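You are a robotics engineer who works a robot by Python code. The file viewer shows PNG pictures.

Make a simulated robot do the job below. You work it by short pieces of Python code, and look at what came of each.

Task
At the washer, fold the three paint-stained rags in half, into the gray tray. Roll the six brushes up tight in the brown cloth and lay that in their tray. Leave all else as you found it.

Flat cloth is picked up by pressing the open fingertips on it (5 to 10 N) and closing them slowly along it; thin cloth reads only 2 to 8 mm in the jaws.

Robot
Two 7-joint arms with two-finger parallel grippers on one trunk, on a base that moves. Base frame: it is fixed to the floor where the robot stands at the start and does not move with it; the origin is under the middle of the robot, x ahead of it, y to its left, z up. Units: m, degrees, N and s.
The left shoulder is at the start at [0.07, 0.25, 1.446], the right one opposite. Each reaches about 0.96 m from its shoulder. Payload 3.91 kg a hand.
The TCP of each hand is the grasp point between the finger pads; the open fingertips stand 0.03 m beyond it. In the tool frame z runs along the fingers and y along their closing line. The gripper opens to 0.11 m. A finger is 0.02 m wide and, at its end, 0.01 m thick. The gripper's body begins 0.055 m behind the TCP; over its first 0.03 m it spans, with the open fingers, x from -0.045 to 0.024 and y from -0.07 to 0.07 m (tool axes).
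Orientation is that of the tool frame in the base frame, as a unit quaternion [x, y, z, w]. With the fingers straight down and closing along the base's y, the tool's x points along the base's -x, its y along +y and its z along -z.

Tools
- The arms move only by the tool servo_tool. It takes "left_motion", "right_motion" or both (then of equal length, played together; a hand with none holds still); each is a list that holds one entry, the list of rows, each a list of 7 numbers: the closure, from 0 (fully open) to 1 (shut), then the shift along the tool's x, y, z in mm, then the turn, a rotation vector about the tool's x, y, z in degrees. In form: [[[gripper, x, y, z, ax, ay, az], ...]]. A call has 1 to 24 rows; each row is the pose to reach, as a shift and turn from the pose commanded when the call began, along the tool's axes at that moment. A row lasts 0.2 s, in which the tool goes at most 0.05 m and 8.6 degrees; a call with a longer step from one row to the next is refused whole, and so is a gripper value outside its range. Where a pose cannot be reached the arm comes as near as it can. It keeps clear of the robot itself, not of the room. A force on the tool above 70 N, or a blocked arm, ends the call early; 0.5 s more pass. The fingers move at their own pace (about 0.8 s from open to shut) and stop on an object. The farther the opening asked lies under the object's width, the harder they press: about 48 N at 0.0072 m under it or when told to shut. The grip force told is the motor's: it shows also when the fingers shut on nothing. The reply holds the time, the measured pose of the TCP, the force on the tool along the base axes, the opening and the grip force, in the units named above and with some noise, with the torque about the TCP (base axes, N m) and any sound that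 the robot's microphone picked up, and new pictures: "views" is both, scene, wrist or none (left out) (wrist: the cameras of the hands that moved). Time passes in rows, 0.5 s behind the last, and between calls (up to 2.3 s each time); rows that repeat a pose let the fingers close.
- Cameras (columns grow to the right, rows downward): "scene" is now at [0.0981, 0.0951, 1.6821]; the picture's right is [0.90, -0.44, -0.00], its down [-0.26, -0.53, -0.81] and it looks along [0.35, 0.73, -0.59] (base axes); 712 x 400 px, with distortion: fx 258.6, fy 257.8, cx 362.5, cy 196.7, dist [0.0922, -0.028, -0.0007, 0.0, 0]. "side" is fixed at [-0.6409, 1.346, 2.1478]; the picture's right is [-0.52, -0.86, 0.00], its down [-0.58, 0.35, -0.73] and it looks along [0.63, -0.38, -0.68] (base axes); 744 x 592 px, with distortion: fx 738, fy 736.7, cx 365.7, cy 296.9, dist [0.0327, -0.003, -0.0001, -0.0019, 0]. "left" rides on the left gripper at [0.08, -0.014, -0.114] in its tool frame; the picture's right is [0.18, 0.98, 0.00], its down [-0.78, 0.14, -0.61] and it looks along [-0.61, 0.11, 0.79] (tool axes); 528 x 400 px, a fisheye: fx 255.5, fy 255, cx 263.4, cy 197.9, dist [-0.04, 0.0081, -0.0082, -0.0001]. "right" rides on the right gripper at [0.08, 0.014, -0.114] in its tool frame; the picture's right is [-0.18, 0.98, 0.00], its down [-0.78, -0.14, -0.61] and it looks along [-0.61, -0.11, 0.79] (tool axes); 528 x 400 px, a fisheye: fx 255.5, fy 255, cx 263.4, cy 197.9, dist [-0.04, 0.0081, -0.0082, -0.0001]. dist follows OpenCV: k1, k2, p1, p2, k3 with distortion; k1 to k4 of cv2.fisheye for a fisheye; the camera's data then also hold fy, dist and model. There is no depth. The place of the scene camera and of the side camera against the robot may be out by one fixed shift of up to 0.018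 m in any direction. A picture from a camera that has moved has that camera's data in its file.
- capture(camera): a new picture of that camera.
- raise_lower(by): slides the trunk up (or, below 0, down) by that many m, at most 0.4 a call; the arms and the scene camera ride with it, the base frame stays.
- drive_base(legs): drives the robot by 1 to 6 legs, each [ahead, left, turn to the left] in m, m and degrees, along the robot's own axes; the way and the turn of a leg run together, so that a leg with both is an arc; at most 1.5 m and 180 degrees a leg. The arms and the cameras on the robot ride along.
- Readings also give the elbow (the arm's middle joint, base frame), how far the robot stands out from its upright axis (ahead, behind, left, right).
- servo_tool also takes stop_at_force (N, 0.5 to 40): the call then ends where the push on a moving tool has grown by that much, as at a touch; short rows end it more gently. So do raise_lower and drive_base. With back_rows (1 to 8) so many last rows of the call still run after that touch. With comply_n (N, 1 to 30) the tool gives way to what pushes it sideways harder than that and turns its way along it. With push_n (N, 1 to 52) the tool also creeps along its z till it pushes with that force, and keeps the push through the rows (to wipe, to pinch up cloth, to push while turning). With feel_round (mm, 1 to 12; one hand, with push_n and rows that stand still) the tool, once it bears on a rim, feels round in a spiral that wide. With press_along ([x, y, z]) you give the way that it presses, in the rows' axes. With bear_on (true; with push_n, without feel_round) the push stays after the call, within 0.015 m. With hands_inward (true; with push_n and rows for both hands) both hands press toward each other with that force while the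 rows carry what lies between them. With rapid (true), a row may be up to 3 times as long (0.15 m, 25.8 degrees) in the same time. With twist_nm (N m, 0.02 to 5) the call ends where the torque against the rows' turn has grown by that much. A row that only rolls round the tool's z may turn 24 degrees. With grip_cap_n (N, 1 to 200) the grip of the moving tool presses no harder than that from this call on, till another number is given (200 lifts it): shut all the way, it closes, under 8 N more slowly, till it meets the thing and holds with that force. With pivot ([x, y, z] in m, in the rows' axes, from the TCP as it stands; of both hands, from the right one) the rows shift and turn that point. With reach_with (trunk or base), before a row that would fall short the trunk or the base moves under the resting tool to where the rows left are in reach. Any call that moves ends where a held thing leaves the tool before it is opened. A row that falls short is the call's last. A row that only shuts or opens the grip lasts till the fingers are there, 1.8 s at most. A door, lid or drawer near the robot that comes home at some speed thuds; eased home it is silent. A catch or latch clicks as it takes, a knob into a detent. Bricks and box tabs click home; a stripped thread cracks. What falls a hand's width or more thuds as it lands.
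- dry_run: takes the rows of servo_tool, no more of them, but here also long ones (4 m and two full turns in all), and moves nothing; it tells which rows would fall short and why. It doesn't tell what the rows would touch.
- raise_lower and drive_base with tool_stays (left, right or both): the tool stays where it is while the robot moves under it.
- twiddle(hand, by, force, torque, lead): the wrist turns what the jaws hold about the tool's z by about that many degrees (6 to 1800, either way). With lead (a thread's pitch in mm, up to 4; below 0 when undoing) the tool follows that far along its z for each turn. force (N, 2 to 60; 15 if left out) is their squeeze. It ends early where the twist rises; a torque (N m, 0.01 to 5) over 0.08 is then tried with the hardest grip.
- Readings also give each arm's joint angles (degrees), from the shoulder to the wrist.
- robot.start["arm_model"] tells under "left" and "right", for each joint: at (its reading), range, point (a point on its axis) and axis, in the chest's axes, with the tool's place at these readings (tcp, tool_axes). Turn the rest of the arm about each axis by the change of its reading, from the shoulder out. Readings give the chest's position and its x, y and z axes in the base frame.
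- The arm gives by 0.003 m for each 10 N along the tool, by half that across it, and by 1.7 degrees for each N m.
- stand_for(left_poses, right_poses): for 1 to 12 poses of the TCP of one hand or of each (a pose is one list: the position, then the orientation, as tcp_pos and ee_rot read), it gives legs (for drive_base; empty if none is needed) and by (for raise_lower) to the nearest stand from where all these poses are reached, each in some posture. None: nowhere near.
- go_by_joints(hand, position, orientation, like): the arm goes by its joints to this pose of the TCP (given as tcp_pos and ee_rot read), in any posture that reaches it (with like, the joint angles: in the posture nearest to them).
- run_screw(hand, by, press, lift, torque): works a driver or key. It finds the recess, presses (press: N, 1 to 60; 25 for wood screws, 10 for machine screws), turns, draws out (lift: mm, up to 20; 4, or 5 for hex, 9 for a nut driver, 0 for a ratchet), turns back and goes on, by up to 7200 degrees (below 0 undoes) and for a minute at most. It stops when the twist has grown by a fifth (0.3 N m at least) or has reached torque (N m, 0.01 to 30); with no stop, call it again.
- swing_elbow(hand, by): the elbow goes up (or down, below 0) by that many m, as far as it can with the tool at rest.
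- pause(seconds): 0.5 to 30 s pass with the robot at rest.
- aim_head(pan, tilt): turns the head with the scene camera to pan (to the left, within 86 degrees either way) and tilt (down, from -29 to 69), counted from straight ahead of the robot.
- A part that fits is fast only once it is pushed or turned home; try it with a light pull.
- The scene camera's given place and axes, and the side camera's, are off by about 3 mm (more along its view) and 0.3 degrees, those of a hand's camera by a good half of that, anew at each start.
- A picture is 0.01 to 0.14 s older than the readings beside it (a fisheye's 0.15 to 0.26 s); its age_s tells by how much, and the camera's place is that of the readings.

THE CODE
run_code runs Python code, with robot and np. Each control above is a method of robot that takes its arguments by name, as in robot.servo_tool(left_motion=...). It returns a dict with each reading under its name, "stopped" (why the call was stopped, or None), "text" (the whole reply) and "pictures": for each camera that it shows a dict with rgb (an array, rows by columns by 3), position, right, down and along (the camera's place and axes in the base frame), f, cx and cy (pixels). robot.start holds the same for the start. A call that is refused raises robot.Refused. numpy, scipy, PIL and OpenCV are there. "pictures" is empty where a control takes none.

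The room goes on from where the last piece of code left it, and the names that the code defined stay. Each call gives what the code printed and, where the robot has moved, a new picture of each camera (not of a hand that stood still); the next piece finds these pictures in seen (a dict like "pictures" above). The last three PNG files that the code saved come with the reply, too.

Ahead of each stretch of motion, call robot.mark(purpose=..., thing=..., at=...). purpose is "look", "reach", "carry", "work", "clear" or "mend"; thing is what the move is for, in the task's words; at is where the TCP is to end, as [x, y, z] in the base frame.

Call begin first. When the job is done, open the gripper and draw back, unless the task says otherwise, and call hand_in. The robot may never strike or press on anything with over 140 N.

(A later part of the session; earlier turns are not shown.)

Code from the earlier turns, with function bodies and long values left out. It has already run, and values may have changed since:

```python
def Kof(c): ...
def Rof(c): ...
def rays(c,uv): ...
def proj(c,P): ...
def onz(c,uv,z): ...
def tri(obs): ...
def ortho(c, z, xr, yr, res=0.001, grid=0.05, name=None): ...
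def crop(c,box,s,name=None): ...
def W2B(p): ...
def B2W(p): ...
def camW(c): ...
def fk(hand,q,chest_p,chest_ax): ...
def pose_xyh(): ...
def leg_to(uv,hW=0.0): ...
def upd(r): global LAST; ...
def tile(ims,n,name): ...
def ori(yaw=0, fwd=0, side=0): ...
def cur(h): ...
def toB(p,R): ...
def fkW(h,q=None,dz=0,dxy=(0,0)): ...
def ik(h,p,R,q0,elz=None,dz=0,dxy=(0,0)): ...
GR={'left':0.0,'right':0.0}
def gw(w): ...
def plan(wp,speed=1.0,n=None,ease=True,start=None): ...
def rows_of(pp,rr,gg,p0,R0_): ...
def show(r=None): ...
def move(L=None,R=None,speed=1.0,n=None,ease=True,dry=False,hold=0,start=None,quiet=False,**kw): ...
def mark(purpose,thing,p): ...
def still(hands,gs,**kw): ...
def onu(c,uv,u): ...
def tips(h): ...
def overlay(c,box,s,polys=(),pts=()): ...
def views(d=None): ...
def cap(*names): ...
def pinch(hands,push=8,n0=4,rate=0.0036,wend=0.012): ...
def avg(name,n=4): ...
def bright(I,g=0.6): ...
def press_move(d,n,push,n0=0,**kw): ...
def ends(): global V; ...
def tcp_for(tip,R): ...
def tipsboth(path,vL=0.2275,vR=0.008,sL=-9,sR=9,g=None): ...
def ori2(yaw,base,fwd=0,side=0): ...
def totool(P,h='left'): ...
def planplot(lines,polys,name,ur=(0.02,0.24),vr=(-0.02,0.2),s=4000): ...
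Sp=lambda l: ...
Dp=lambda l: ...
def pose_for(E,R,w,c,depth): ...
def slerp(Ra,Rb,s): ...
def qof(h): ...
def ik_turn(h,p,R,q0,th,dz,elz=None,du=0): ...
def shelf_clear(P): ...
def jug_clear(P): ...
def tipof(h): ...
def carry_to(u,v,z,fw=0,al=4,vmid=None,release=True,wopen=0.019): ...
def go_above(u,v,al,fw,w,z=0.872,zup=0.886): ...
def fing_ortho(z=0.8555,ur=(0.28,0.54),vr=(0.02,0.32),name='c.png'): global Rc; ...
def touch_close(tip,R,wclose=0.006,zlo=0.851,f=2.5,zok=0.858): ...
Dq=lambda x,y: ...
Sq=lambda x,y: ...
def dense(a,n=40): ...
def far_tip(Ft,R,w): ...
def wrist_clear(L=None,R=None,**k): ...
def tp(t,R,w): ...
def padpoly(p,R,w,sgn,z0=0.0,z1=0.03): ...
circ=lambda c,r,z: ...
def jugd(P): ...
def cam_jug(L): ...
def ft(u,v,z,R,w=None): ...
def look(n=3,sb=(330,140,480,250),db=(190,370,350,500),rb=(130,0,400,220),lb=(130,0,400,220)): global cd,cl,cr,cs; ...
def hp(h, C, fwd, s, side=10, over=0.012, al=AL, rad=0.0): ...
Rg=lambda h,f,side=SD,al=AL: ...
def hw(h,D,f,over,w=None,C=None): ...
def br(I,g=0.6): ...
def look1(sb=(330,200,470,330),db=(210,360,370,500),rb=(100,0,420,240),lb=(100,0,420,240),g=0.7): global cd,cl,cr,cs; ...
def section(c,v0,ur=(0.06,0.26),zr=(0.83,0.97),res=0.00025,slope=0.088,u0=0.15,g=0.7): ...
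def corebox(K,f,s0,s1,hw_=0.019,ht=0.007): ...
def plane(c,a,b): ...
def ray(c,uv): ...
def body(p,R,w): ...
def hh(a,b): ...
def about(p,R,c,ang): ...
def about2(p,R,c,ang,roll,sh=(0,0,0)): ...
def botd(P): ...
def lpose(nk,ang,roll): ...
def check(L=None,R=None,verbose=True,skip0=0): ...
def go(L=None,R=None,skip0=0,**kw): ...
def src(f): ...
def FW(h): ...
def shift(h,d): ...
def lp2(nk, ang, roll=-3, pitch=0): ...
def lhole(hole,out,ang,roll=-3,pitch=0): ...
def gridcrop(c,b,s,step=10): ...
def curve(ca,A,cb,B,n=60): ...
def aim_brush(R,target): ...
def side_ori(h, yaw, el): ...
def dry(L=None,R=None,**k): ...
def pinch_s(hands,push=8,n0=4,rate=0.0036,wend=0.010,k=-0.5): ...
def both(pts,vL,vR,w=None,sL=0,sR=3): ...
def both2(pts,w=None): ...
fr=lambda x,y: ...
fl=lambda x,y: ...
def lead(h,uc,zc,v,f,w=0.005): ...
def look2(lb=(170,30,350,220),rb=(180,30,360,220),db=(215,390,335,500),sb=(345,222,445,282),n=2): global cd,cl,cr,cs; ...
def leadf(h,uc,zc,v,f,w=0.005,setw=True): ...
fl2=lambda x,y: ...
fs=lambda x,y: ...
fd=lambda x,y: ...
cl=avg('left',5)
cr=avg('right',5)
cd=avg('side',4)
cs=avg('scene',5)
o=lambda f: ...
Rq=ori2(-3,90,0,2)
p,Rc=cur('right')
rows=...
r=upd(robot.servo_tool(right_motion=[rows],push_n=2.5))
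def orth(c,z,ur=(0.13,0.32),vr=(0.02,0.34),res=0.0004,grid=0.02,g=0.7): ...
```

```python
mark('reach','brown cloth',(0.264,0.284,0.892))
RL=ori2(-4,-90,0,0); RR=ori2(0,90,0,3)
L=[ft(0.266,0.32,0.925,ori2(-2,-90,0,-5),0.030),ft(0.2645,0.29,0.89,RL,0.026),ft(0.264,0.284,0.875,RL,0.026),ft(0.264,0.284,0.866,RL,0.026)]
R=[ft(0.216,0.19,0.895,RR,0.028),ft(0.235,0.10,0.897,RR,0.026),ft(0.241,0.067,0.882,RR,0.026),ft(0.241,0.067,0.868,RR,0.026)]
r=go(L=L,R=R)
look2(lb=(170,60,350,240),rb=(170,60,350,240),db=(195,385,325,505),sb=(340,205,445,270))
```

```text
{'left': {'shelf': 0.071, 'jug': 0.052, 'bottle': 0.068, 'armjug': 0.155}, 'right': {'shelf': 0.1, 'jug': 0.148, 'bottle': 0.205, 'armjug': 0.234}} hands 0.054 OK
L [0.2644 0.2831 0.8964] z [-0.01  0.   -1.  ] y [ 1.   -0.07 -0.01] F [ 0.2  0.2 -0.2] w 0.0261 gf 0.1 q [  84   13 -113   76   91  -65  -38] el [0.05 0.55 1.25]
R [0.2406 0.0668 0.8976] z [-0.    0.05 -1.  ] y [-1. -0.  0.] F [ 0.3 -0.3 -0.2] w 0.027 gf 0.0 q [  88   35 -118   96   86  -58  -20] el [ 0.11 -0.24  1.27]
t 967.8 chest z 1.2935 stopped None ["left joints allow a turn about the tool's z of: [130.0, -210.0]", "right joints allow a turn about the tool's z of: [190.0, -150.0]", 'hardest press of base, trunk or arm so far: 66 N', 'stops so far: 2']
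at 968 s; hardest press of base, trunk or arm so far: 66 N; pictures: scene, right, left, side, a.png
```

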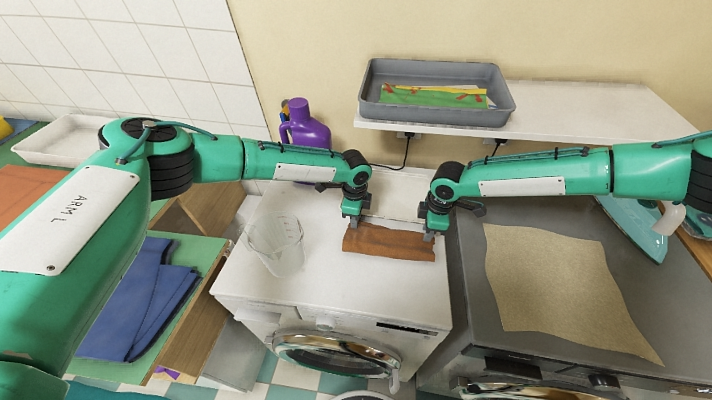

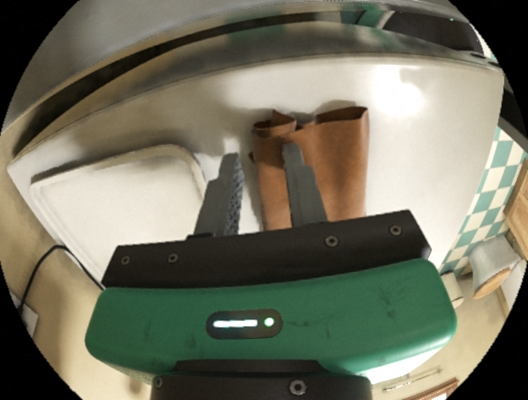

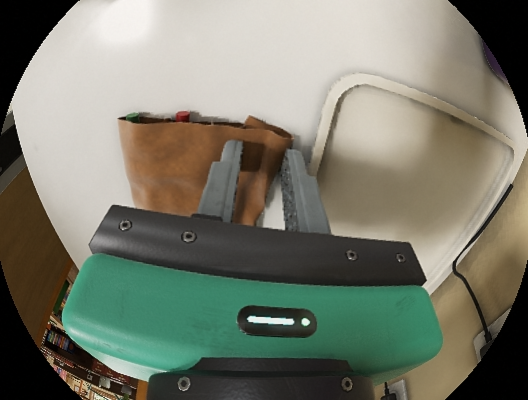

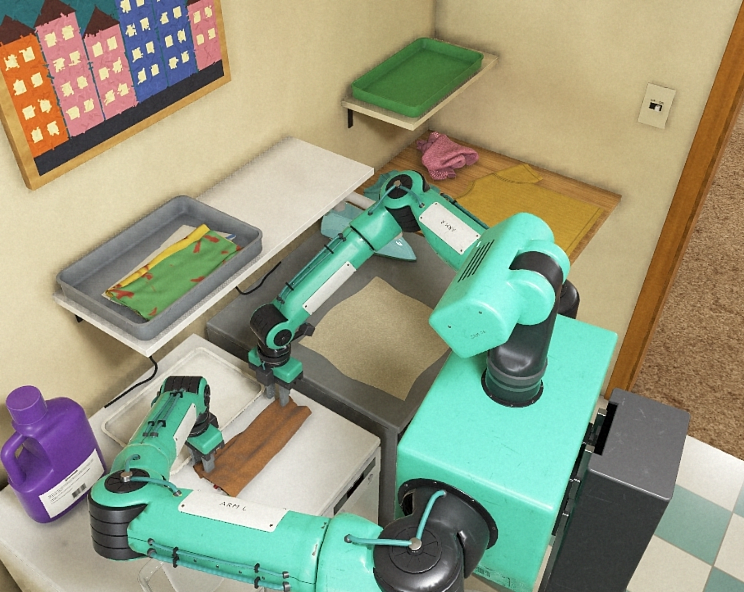

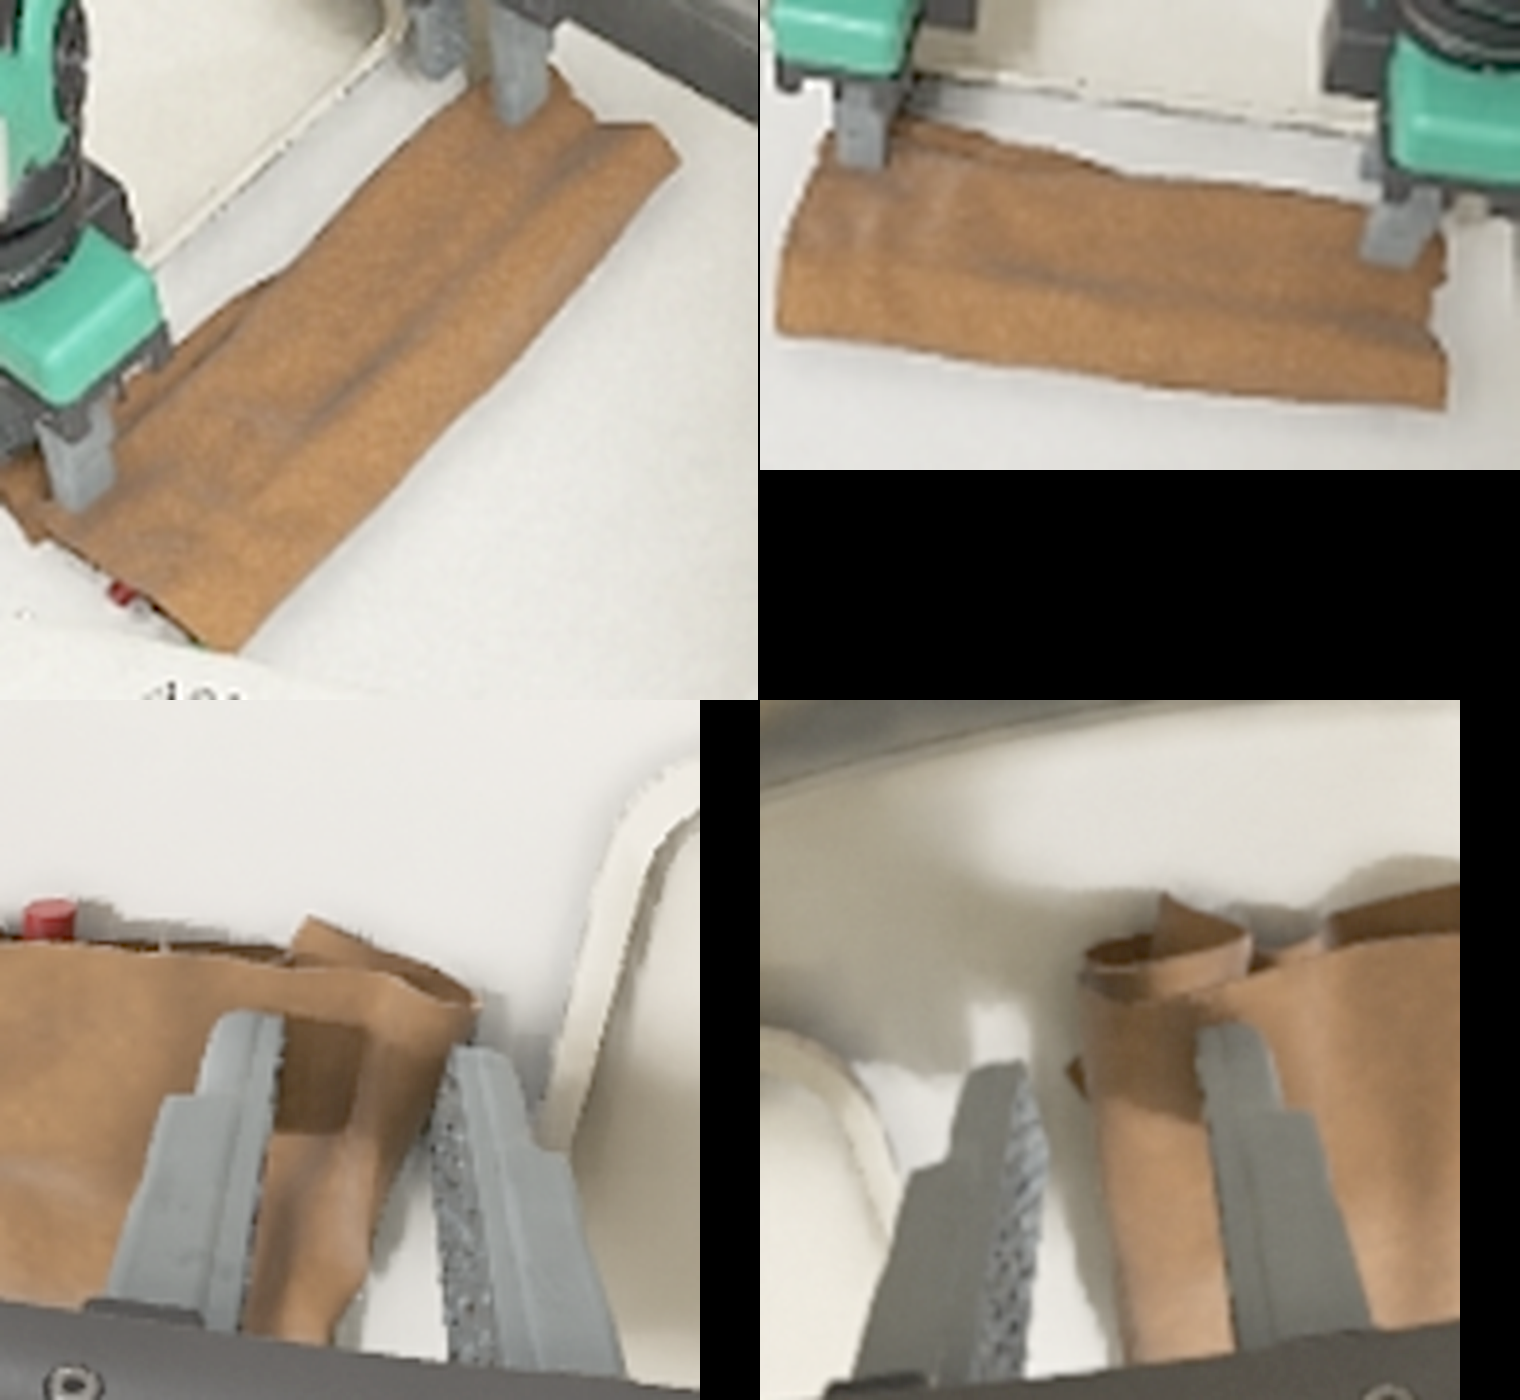

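```python
mark('mend','brown cloth',(0.262,0.284,0.94))
r=go(L=[ft(0.2668,0.284,0.858,RL,0.023)],n=3,quiet=True,skip0=0)
r=pinch_s(['left'],push=6,k=-0.5)
print(tipof('left'))
```

```text
{'left': {'shelf': 0.093, 'jug': 0.078, 'bottle': 0.095, 'armjug': 0.142}} hands 0.126 OK
L [0.2606 0.2835 0.8933] z [ 0.01 -0.   -1.  ] y [ 1.   -0.07  0.01] F [0.2 0.6 6. ] w 0.0 gf 1.9 q [  84   13 -113   77   89  -64  -37] el [0.05 0.55 1.25]
R [0.2406 0.0664 0.8978] z [ 0.    0.05 -1.  ] y [-1. -0. -0.] F [0. 0. 0.] w 0.027 gf 0.0 q [  88   35 -118   96   86  -58  -20] el [ 0.11 -0.24  1.27]
t 975.6 chest z 1.2935 stopped None ["left joints allow a turn about the tool's z of: [130.0, -210.0]", 'hardest press of base, trunk or arm so far: 66 N', 'stops so far: 2']
[0.2608 0.2834 0.8633]
at 976 s; hardest press of base, trunk or arm so far: 66 N; pictures: scene, left, side
```

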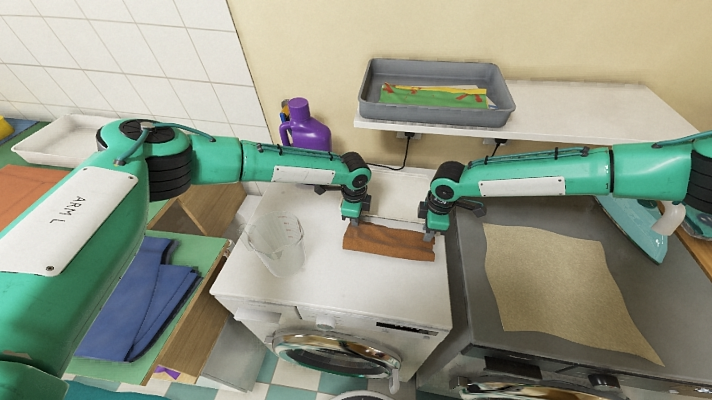

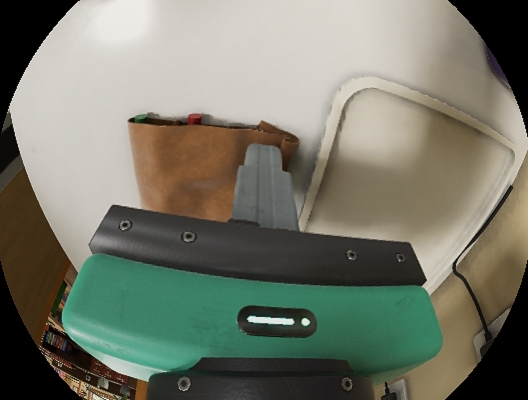

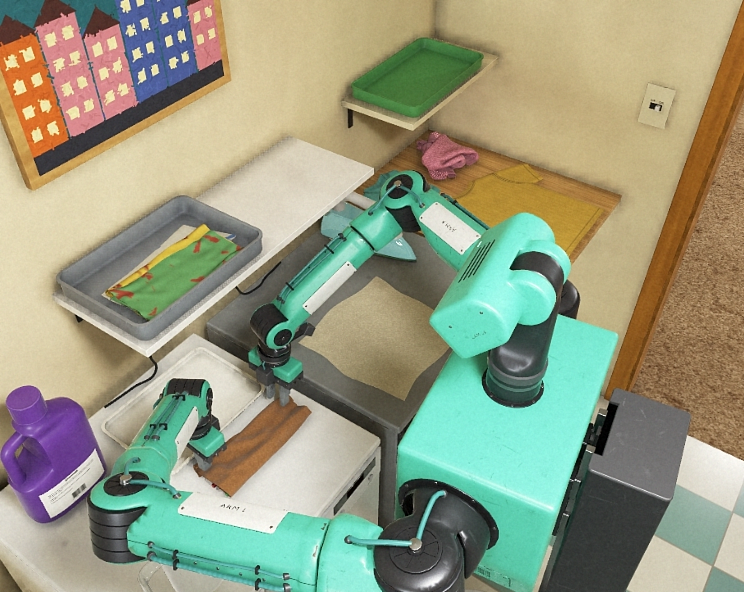

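```python
mark('mend','brown cloth',(0.215,0.284,0.894))
RR0=ori2(0,90,0,2)
r=go(L=shift('left',(0,0,0.001)),R=[ft(0.243,0.085,0.884,RR0,0.015),ft(0.244,0.14,0.884,RR0,0.006),ft(0.244,0.15,0.870,RR0,0.006)],quiet=True)
def stroke(hands,d,n=8,n0=4,push=2.5):
    args={}
    for h in hands:
        p,Rc=cur(h); dd=np.array(d[h] if isinstance(d,dict) else d,float)
        args[h+'_motion']=[[[GR[h],0,0,0,0,0,0]]*n0+[[GR[h],*(Rc.inv().apply(dd*s)*1000).tolist(),0,0,0] for s in np.linspace(0,1,n+1)[1:]]]
    r=upd(robot.servo_tool(**args,push_n=push)); show(r); return r
print(FW('left'),FW('right'),tipof('left'),tipof('right'))
look2(lb=(170,60,350,240),rb=(170,60,350,240),db=(195,385,325,505),sb=(340,205,445,270))
```

```text
Traceback (most recent call last):
  File "code349", line 3, in <module>
    r=go(L=shift('left',(0,0,0.001)),R=[ft(0.243,0.085,0.884,RR0,0.015),ft(0.244,0.14,0.884,RR0,0.006),ft(0.244,0.15,0.870,RR0,0.006)],quiet=True)
  File "code192", line 22, in go
    if not check(L,R,skip0=skip0): raise RuntimeError('clearance')
           ~~~~~^^^^^^^^^^^^^^^^^
  File "code192", line 2, in check
    wp={h:w for h,w in (('left',L),('right',R)) if w}; out=plan(wp,0.6,None,False,None); res={}; bodies={}
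                                                           ~~~~^^^^^^^^^^^^^^^^^^^^^^^^
  File "code8", line 23, in plan
    rr=Slerp(s,Rot.concatenate(Rs))(t); gg=np.interp(t,s,G)
       ~~~~~^^^^^^^^^^^^^^^^^^^^^^^
ValueError: Expected number of rotations to be equal to number of timestamps given, got 4 rotations and 2 timestamps.
at 976 s; hardest press of base, trunk or arm so far: 66 N; pictures: none, as the robot has not moved
```

```python
r=go(R=[ft(0.243,0.085,0.884,RR0,0.015),ft(0.244,0.14,0.884,RR0,0.006),ft(0.244,0.15,0.872,RR0,0.006)],quiet=True)
def stroke(hands,d,n=8,n0=4,push=2.5):
    args={}
    for h in hands:
        p,Rc=cur(h); dd=np.array(d[h] if isinstance(d,dict) else d,float)
        args[h+'_motion']=[[[GR[h],0,0,0,0,0,0]]*n0+[[GR[h],*(Rc.inv().apply(dd*s)*1000).tolist(),0,0,0] for s in np.linspace(0,1,n+1)[1:]]]
    r=upd(robot.servo_tool(**args,push_n=push)); show(r); return r
print(FW('left'),FW('right'),tipof('left'),tipof('right'))
r=go(L=shift('left',(0,0,0.0015)),R=shift('right',(0,0,-0.003)),n=1,quiet=True)
r=stroke(['left','right'],(-0.045,0,0))
print(tipof('left'),tipof('right'))
look2(lb=(170,60,380,240),rb=(150,40,350,240),db=(195,385,325,505),sb=(340,205,445,270))
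```

```text
{'right': {'shelf': 0.094, 'jug': 0.197, 'bottle': 0.227, 'armjug': 0.27}} hands 0.045 OK
[ 0.1417 -0.1729  5.8   ] [ 0.233  -0.2138 -0.2   ] [0.2609 0.2837 0.8633] [0.2448 0.1499 0.8715]
{'left': {'shelf': 0.095, 'jug': 0.072, 'bottle': 0.103, 'armjug': 0.138}, 'right': {'shelf': 0.102, 'jug': 0.197, 'bottle': 0.226, 'armjug': 0.271}} hands 0.043 OK
L [0.2154 0.2849 0.8946] z [ 0.01  0.   -1.  ] y [ 1.   -0.07  0.01] F [ 1.  -0.   2.4] w 0.0 gf 0.9 q [  85   17 -114   87   85  -64  -29] el [0.05 0.57 1.25]
R [0.2003 0.1487 0.893 ] z [-0.    0.03 -1.  ] y [-1.  0.  0.] F [0.9 0.3 1.4] w 0.0052 gf 0.0 q [  88   25 -118   97   84  -59   -8] el [ 0.13 -0.17  1.27]
t 981.2 chest z 1.2913 stopped None ["left joints allow a turn about the tool's z of: [140.0, -200.0]", "right joints allow a turn about the tool's z of: [150.0, -160.0]", 'hardest press of base, trunk or arm so far: 66 N', 'stops so far: 2']
[0.2157 0.2849 0.8646] [0.2002 0.1496 0.863 ]
at 981 s; hardest press of base, trunk or arm so far: 66 N; pictures: scene, right, left, side, a.png
```

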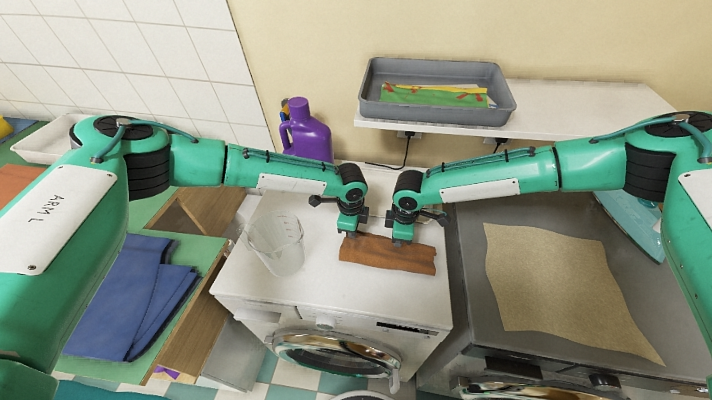

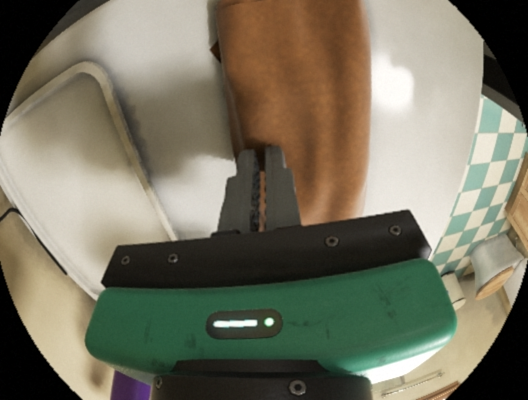

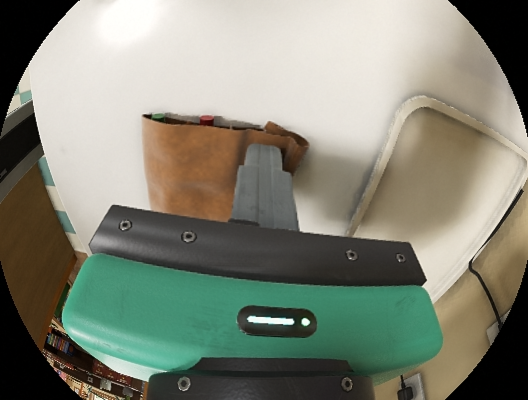

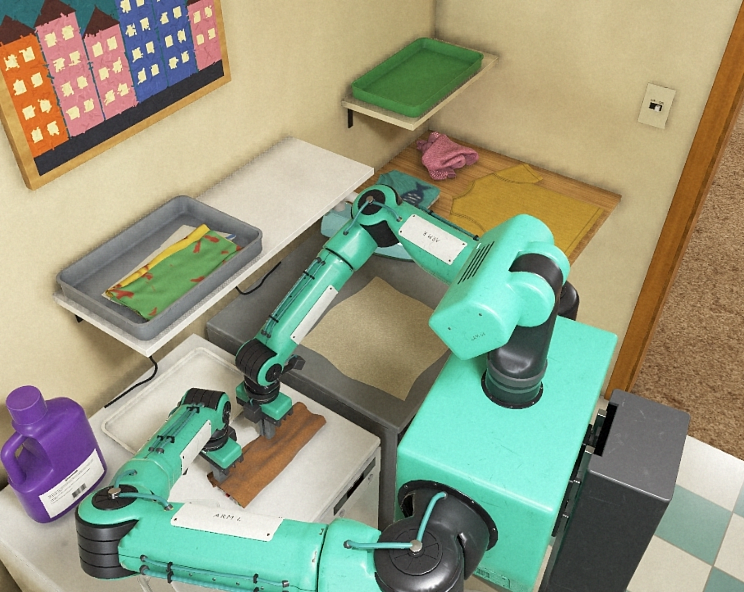

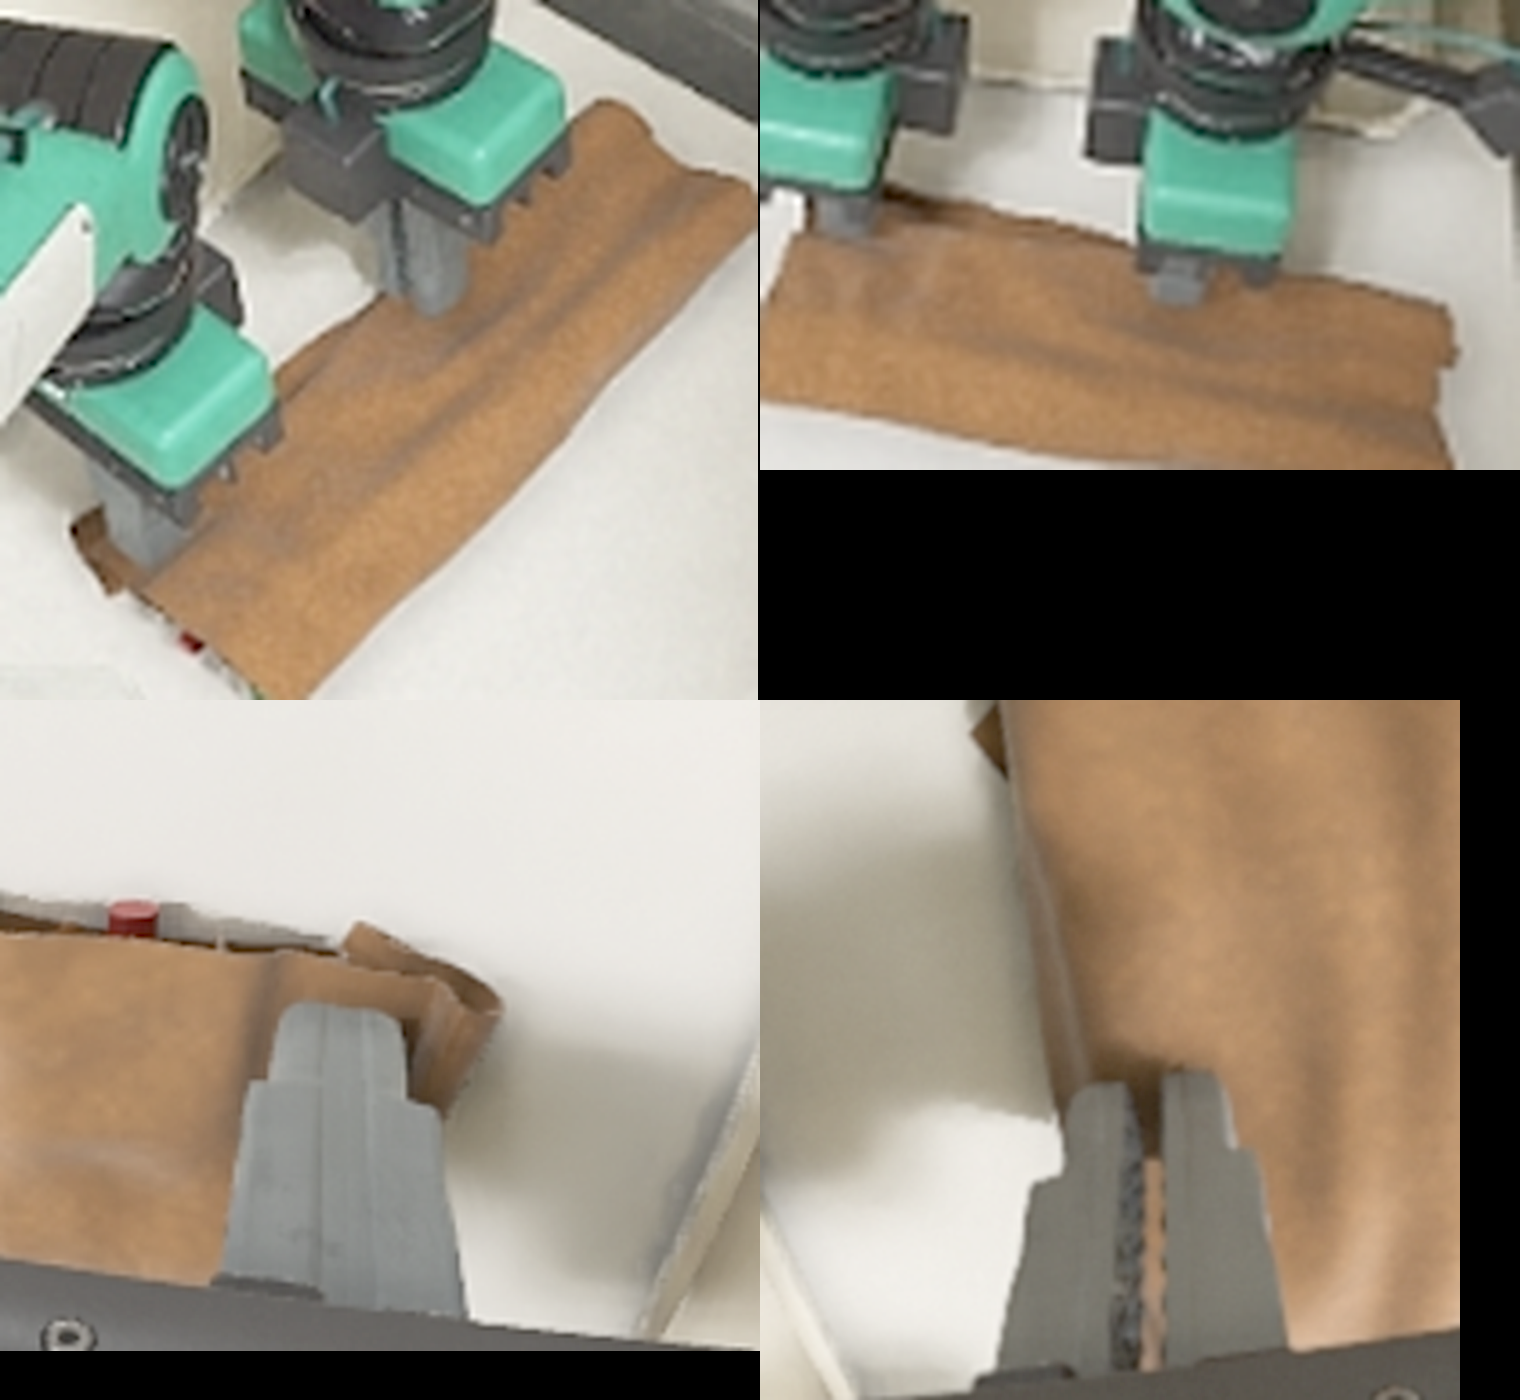

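```python
tile([orth(cl,0.860,(0.08,0.27)),orth(cr,0.855,(0.08,0.27)),orth(cs,0.862,(0.08,0.27)),orth(cd,0.862,(0.08,0.27))],2,'b.png')
```

```text
at 981 s; hardest press of base, trunk or arm so far: 66 N; pictures: b.png
```

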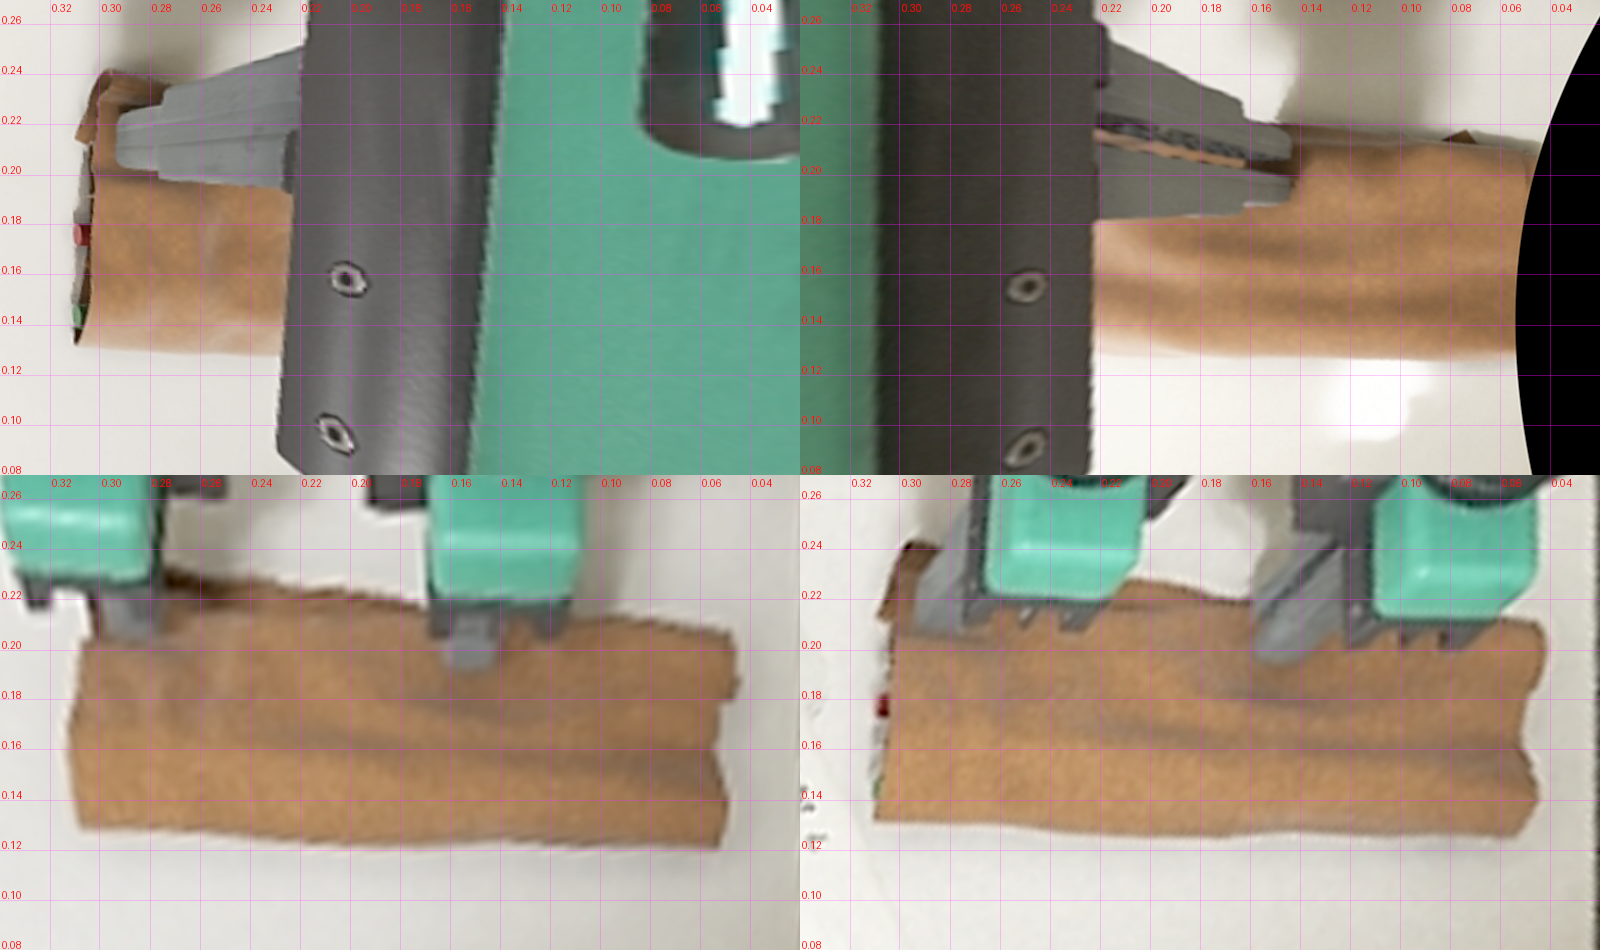

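```python
mark('mend','brown cloth',(0.205,0.175,0.882))
Rq=ori2(-4,90,0,2)
L=[ft(0.218,0.288,0.885,RL,0.01),ft(0.235,0.31,0.915,ori2(0,-90,0,-4),0.03),ft(0.24,0.315,0.925,ori2(0,-90,0,-5),0.033)]
R=[ft(0.201,0.153,0.876,RR0,0.012),ft(0.206,0.172,0.88,Rq,0.037),ft(0.2065,0.175,0.871,Rq,0.037)]
r=go(L=L,R=R,quiet=True)
r=go(R=[ft(0.2065,0.175,0.851,Rq,0.037)],n=6,ease=False,stop_at_force=4)
print(tipof('right'))
look2(lb=(140,60,340,240),rb=(150,40,350,240),db=(195,385,325,505),sb=(340,205,445,270))
```

```text
{'left': {'shelf': 0.102, 'jug': 0.037, 'bottle': 0.096, 'armjug': 0.152}, 'right': {'shelf': 0.136, 'jug': 0.16, 'bottle': 0.226, 'armjug': 0.243}} hands 0.047 OK
{'right': {'shelf': 0.138, 'jug': 0.16, 'bottle': 0.226, 'armjug': 0.232}} hands 0.064 OK
L [0.2399 0.3178 0.9536] z [-0.   -0.09 -1.  ] y [ 1.  0. -0.] F [ 0.3  0.3 -0.3] w 0.0339 gf 0.2 q [  88   23 -110   87   92  -65  -34] el [0.03 0.61 1.28]
R [0.206  0.1745 0.8921] z [ 0.    0.03 -1.  ] y [-1.    0.07 -0.  ] F [ 0.2 -0.3  0.8] w 0.0371 gf 0.1 q [  86   22 -117   94   84  -60   -4] el [ 0.14 -0.15  1.26]
t 984.3 chest z 1.294 stopped stopped in row 5 (right hand): the force on the tool changed by as much as was asked; the commanded pose now lies on the row's line, as far along as the tool got ["right joints allow a turn about the tool's z of: [180.0, -160.0]", 'hardest press of base, trunk or arm so far: 66 N', 'stops so far: 2', "stopped in row 5 (right hand): the force on the tool changed by as much as was asked; the commanded pose now lies on the row's line, as far along as the tool got"]
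[0.2061 0.1755 0.8621]
at 984 s; hardest press of base, trunk or arm so far: 66 N; pictures: scene, right, left, side, a.png
```

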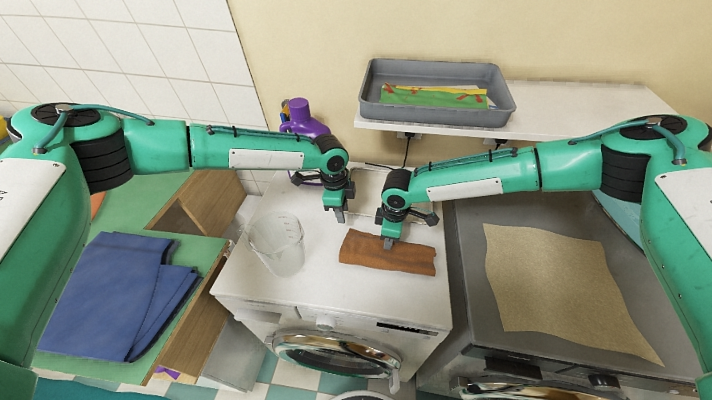

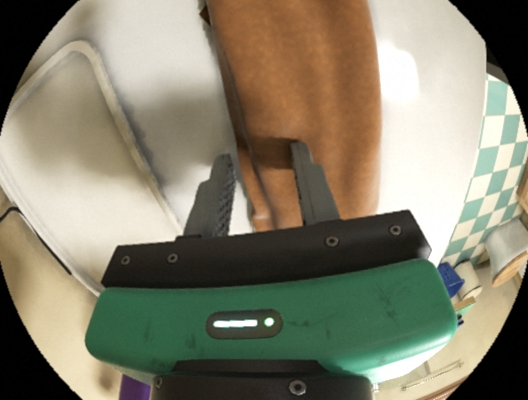

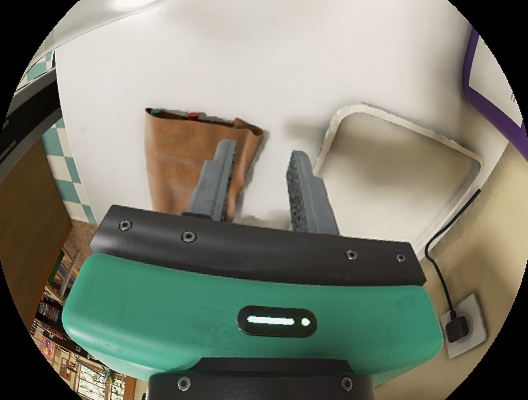

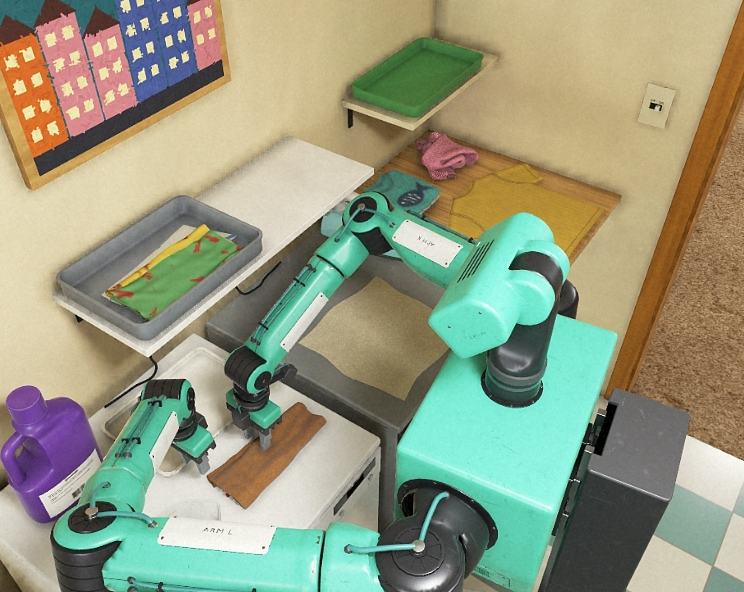

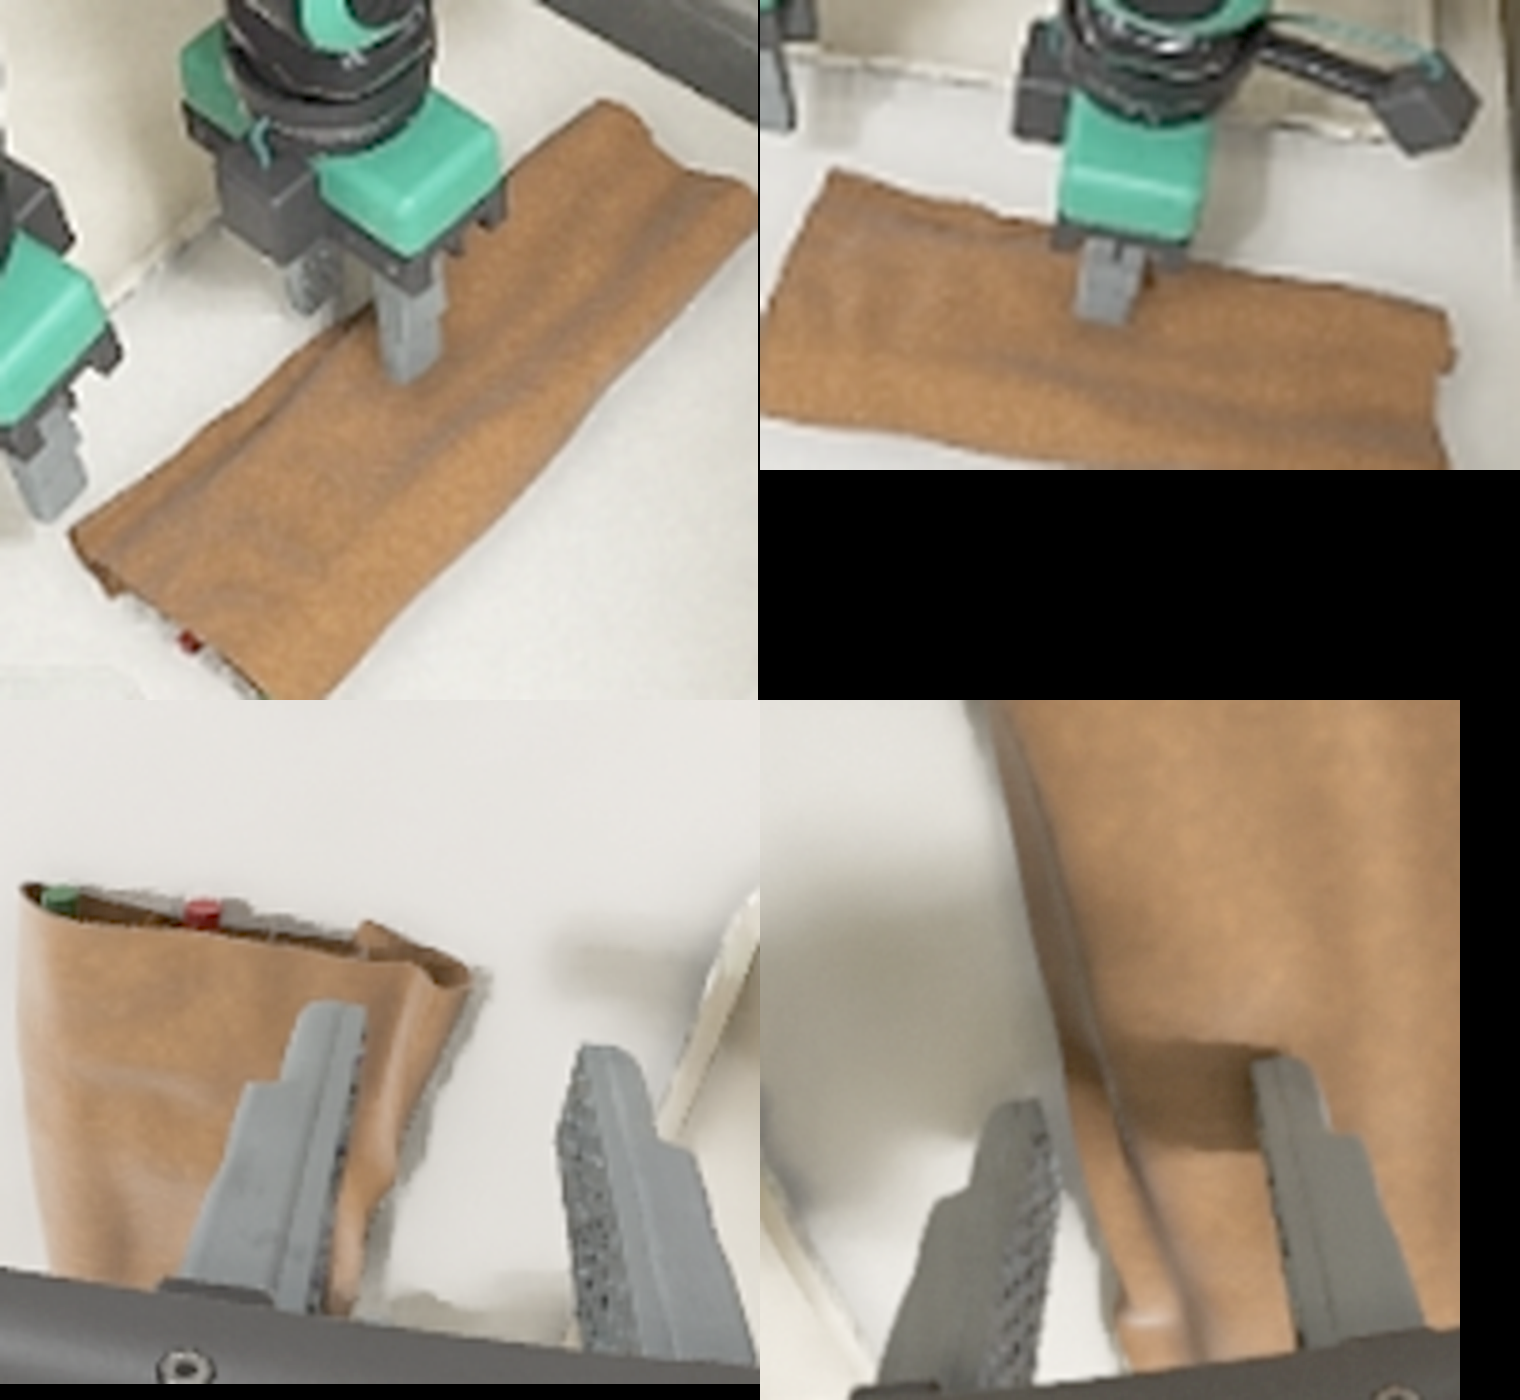

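```python
print(onz(cl,(170-30+470/3.8,60+275/3.8),0.858), onz(cl,(140+395/3.8,60+450/3.8),0.858))
mark('reach','brown cloth',(0.233,0.276,0.892))
RT=ori(-6,0,0); print(RT.as_matrix())
L=[ft(0.238,0.305,0.92,ori2(0,-60,0,-3),0.036),ft(0.2335,0.282,0.895,ori2(0,-20,0,0),0.038),ft(0.2335,0.277,0.868,RT,0.038)]
R=[ft(0.21,0.16,0.89,RR0,0.035),ft(0.228,0.085,0.90,RR0,0.033),ft(0.232,0.07,0.895,RR0,0.033)]
print(L[1][1].as_matrix())
r=go(L=L,R=R)
look2(lb=(150,60,370,260),rb=(150,40,350,240),db=(195,385,325,505),sb=(340,205,445,270))
```

```text
[[0.2397 0.2996 0.858 ]] [[0.2296 0.2438 0.858 ]]
[[-0.9945  0.1045  0.    ]
 [ 0.1045  0.9945  0.    ]
 [ 0.      0.     -1.    ]]
[[-0.9397  0.342   0.    ]
 [ 0.342   0.9397  0.    ]
 [ 0.      0.     -1.    ]]
{'left': {'shelf': 0.098, 'jug': 0.038, 'bottle': 0.097, 'armjug': 0.141}, 'right': {'shelf': 0.106, 'jug': 0.16, 'bottle': 0.225, 'armjug': 0.236}} hands 0.048 OK
L [0.2334 0.2761 0.8985] z [-0.01  0.   -1.  ] y [0.11 0.99 0.  ] F [ 0.6  0.4 -0.4] w 0.0371 gf 0.0 q [  85   15 -114   82   88  -65   55] el [0.05 0.56 1.25]
R [0.2319 0.0678 0.9239] z [ 0.01  0.04 -1.  ] y [-1.    0.   -0.01] F [ 0.2 -0.8  0. ] w 0.0342 gf 0.1 q [  91   36 -118  100   86  -60  -18] el [ 0.11 -0.25  1.29]
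t 987.4 chest z 1.2931 stopped None ["left joints allow a turn about the tool's z of: [220.0, -120.0]", "right joints allow a turn about the tool's z of: [190.0, -150.0]", 'hardest press of base, trunk or arm so far: 66 N', 'stops so far: 2']
at 987 s; hardest press of base, trunk or arm so far: 66 N; pictures: scene, right, left, side, a.png
```

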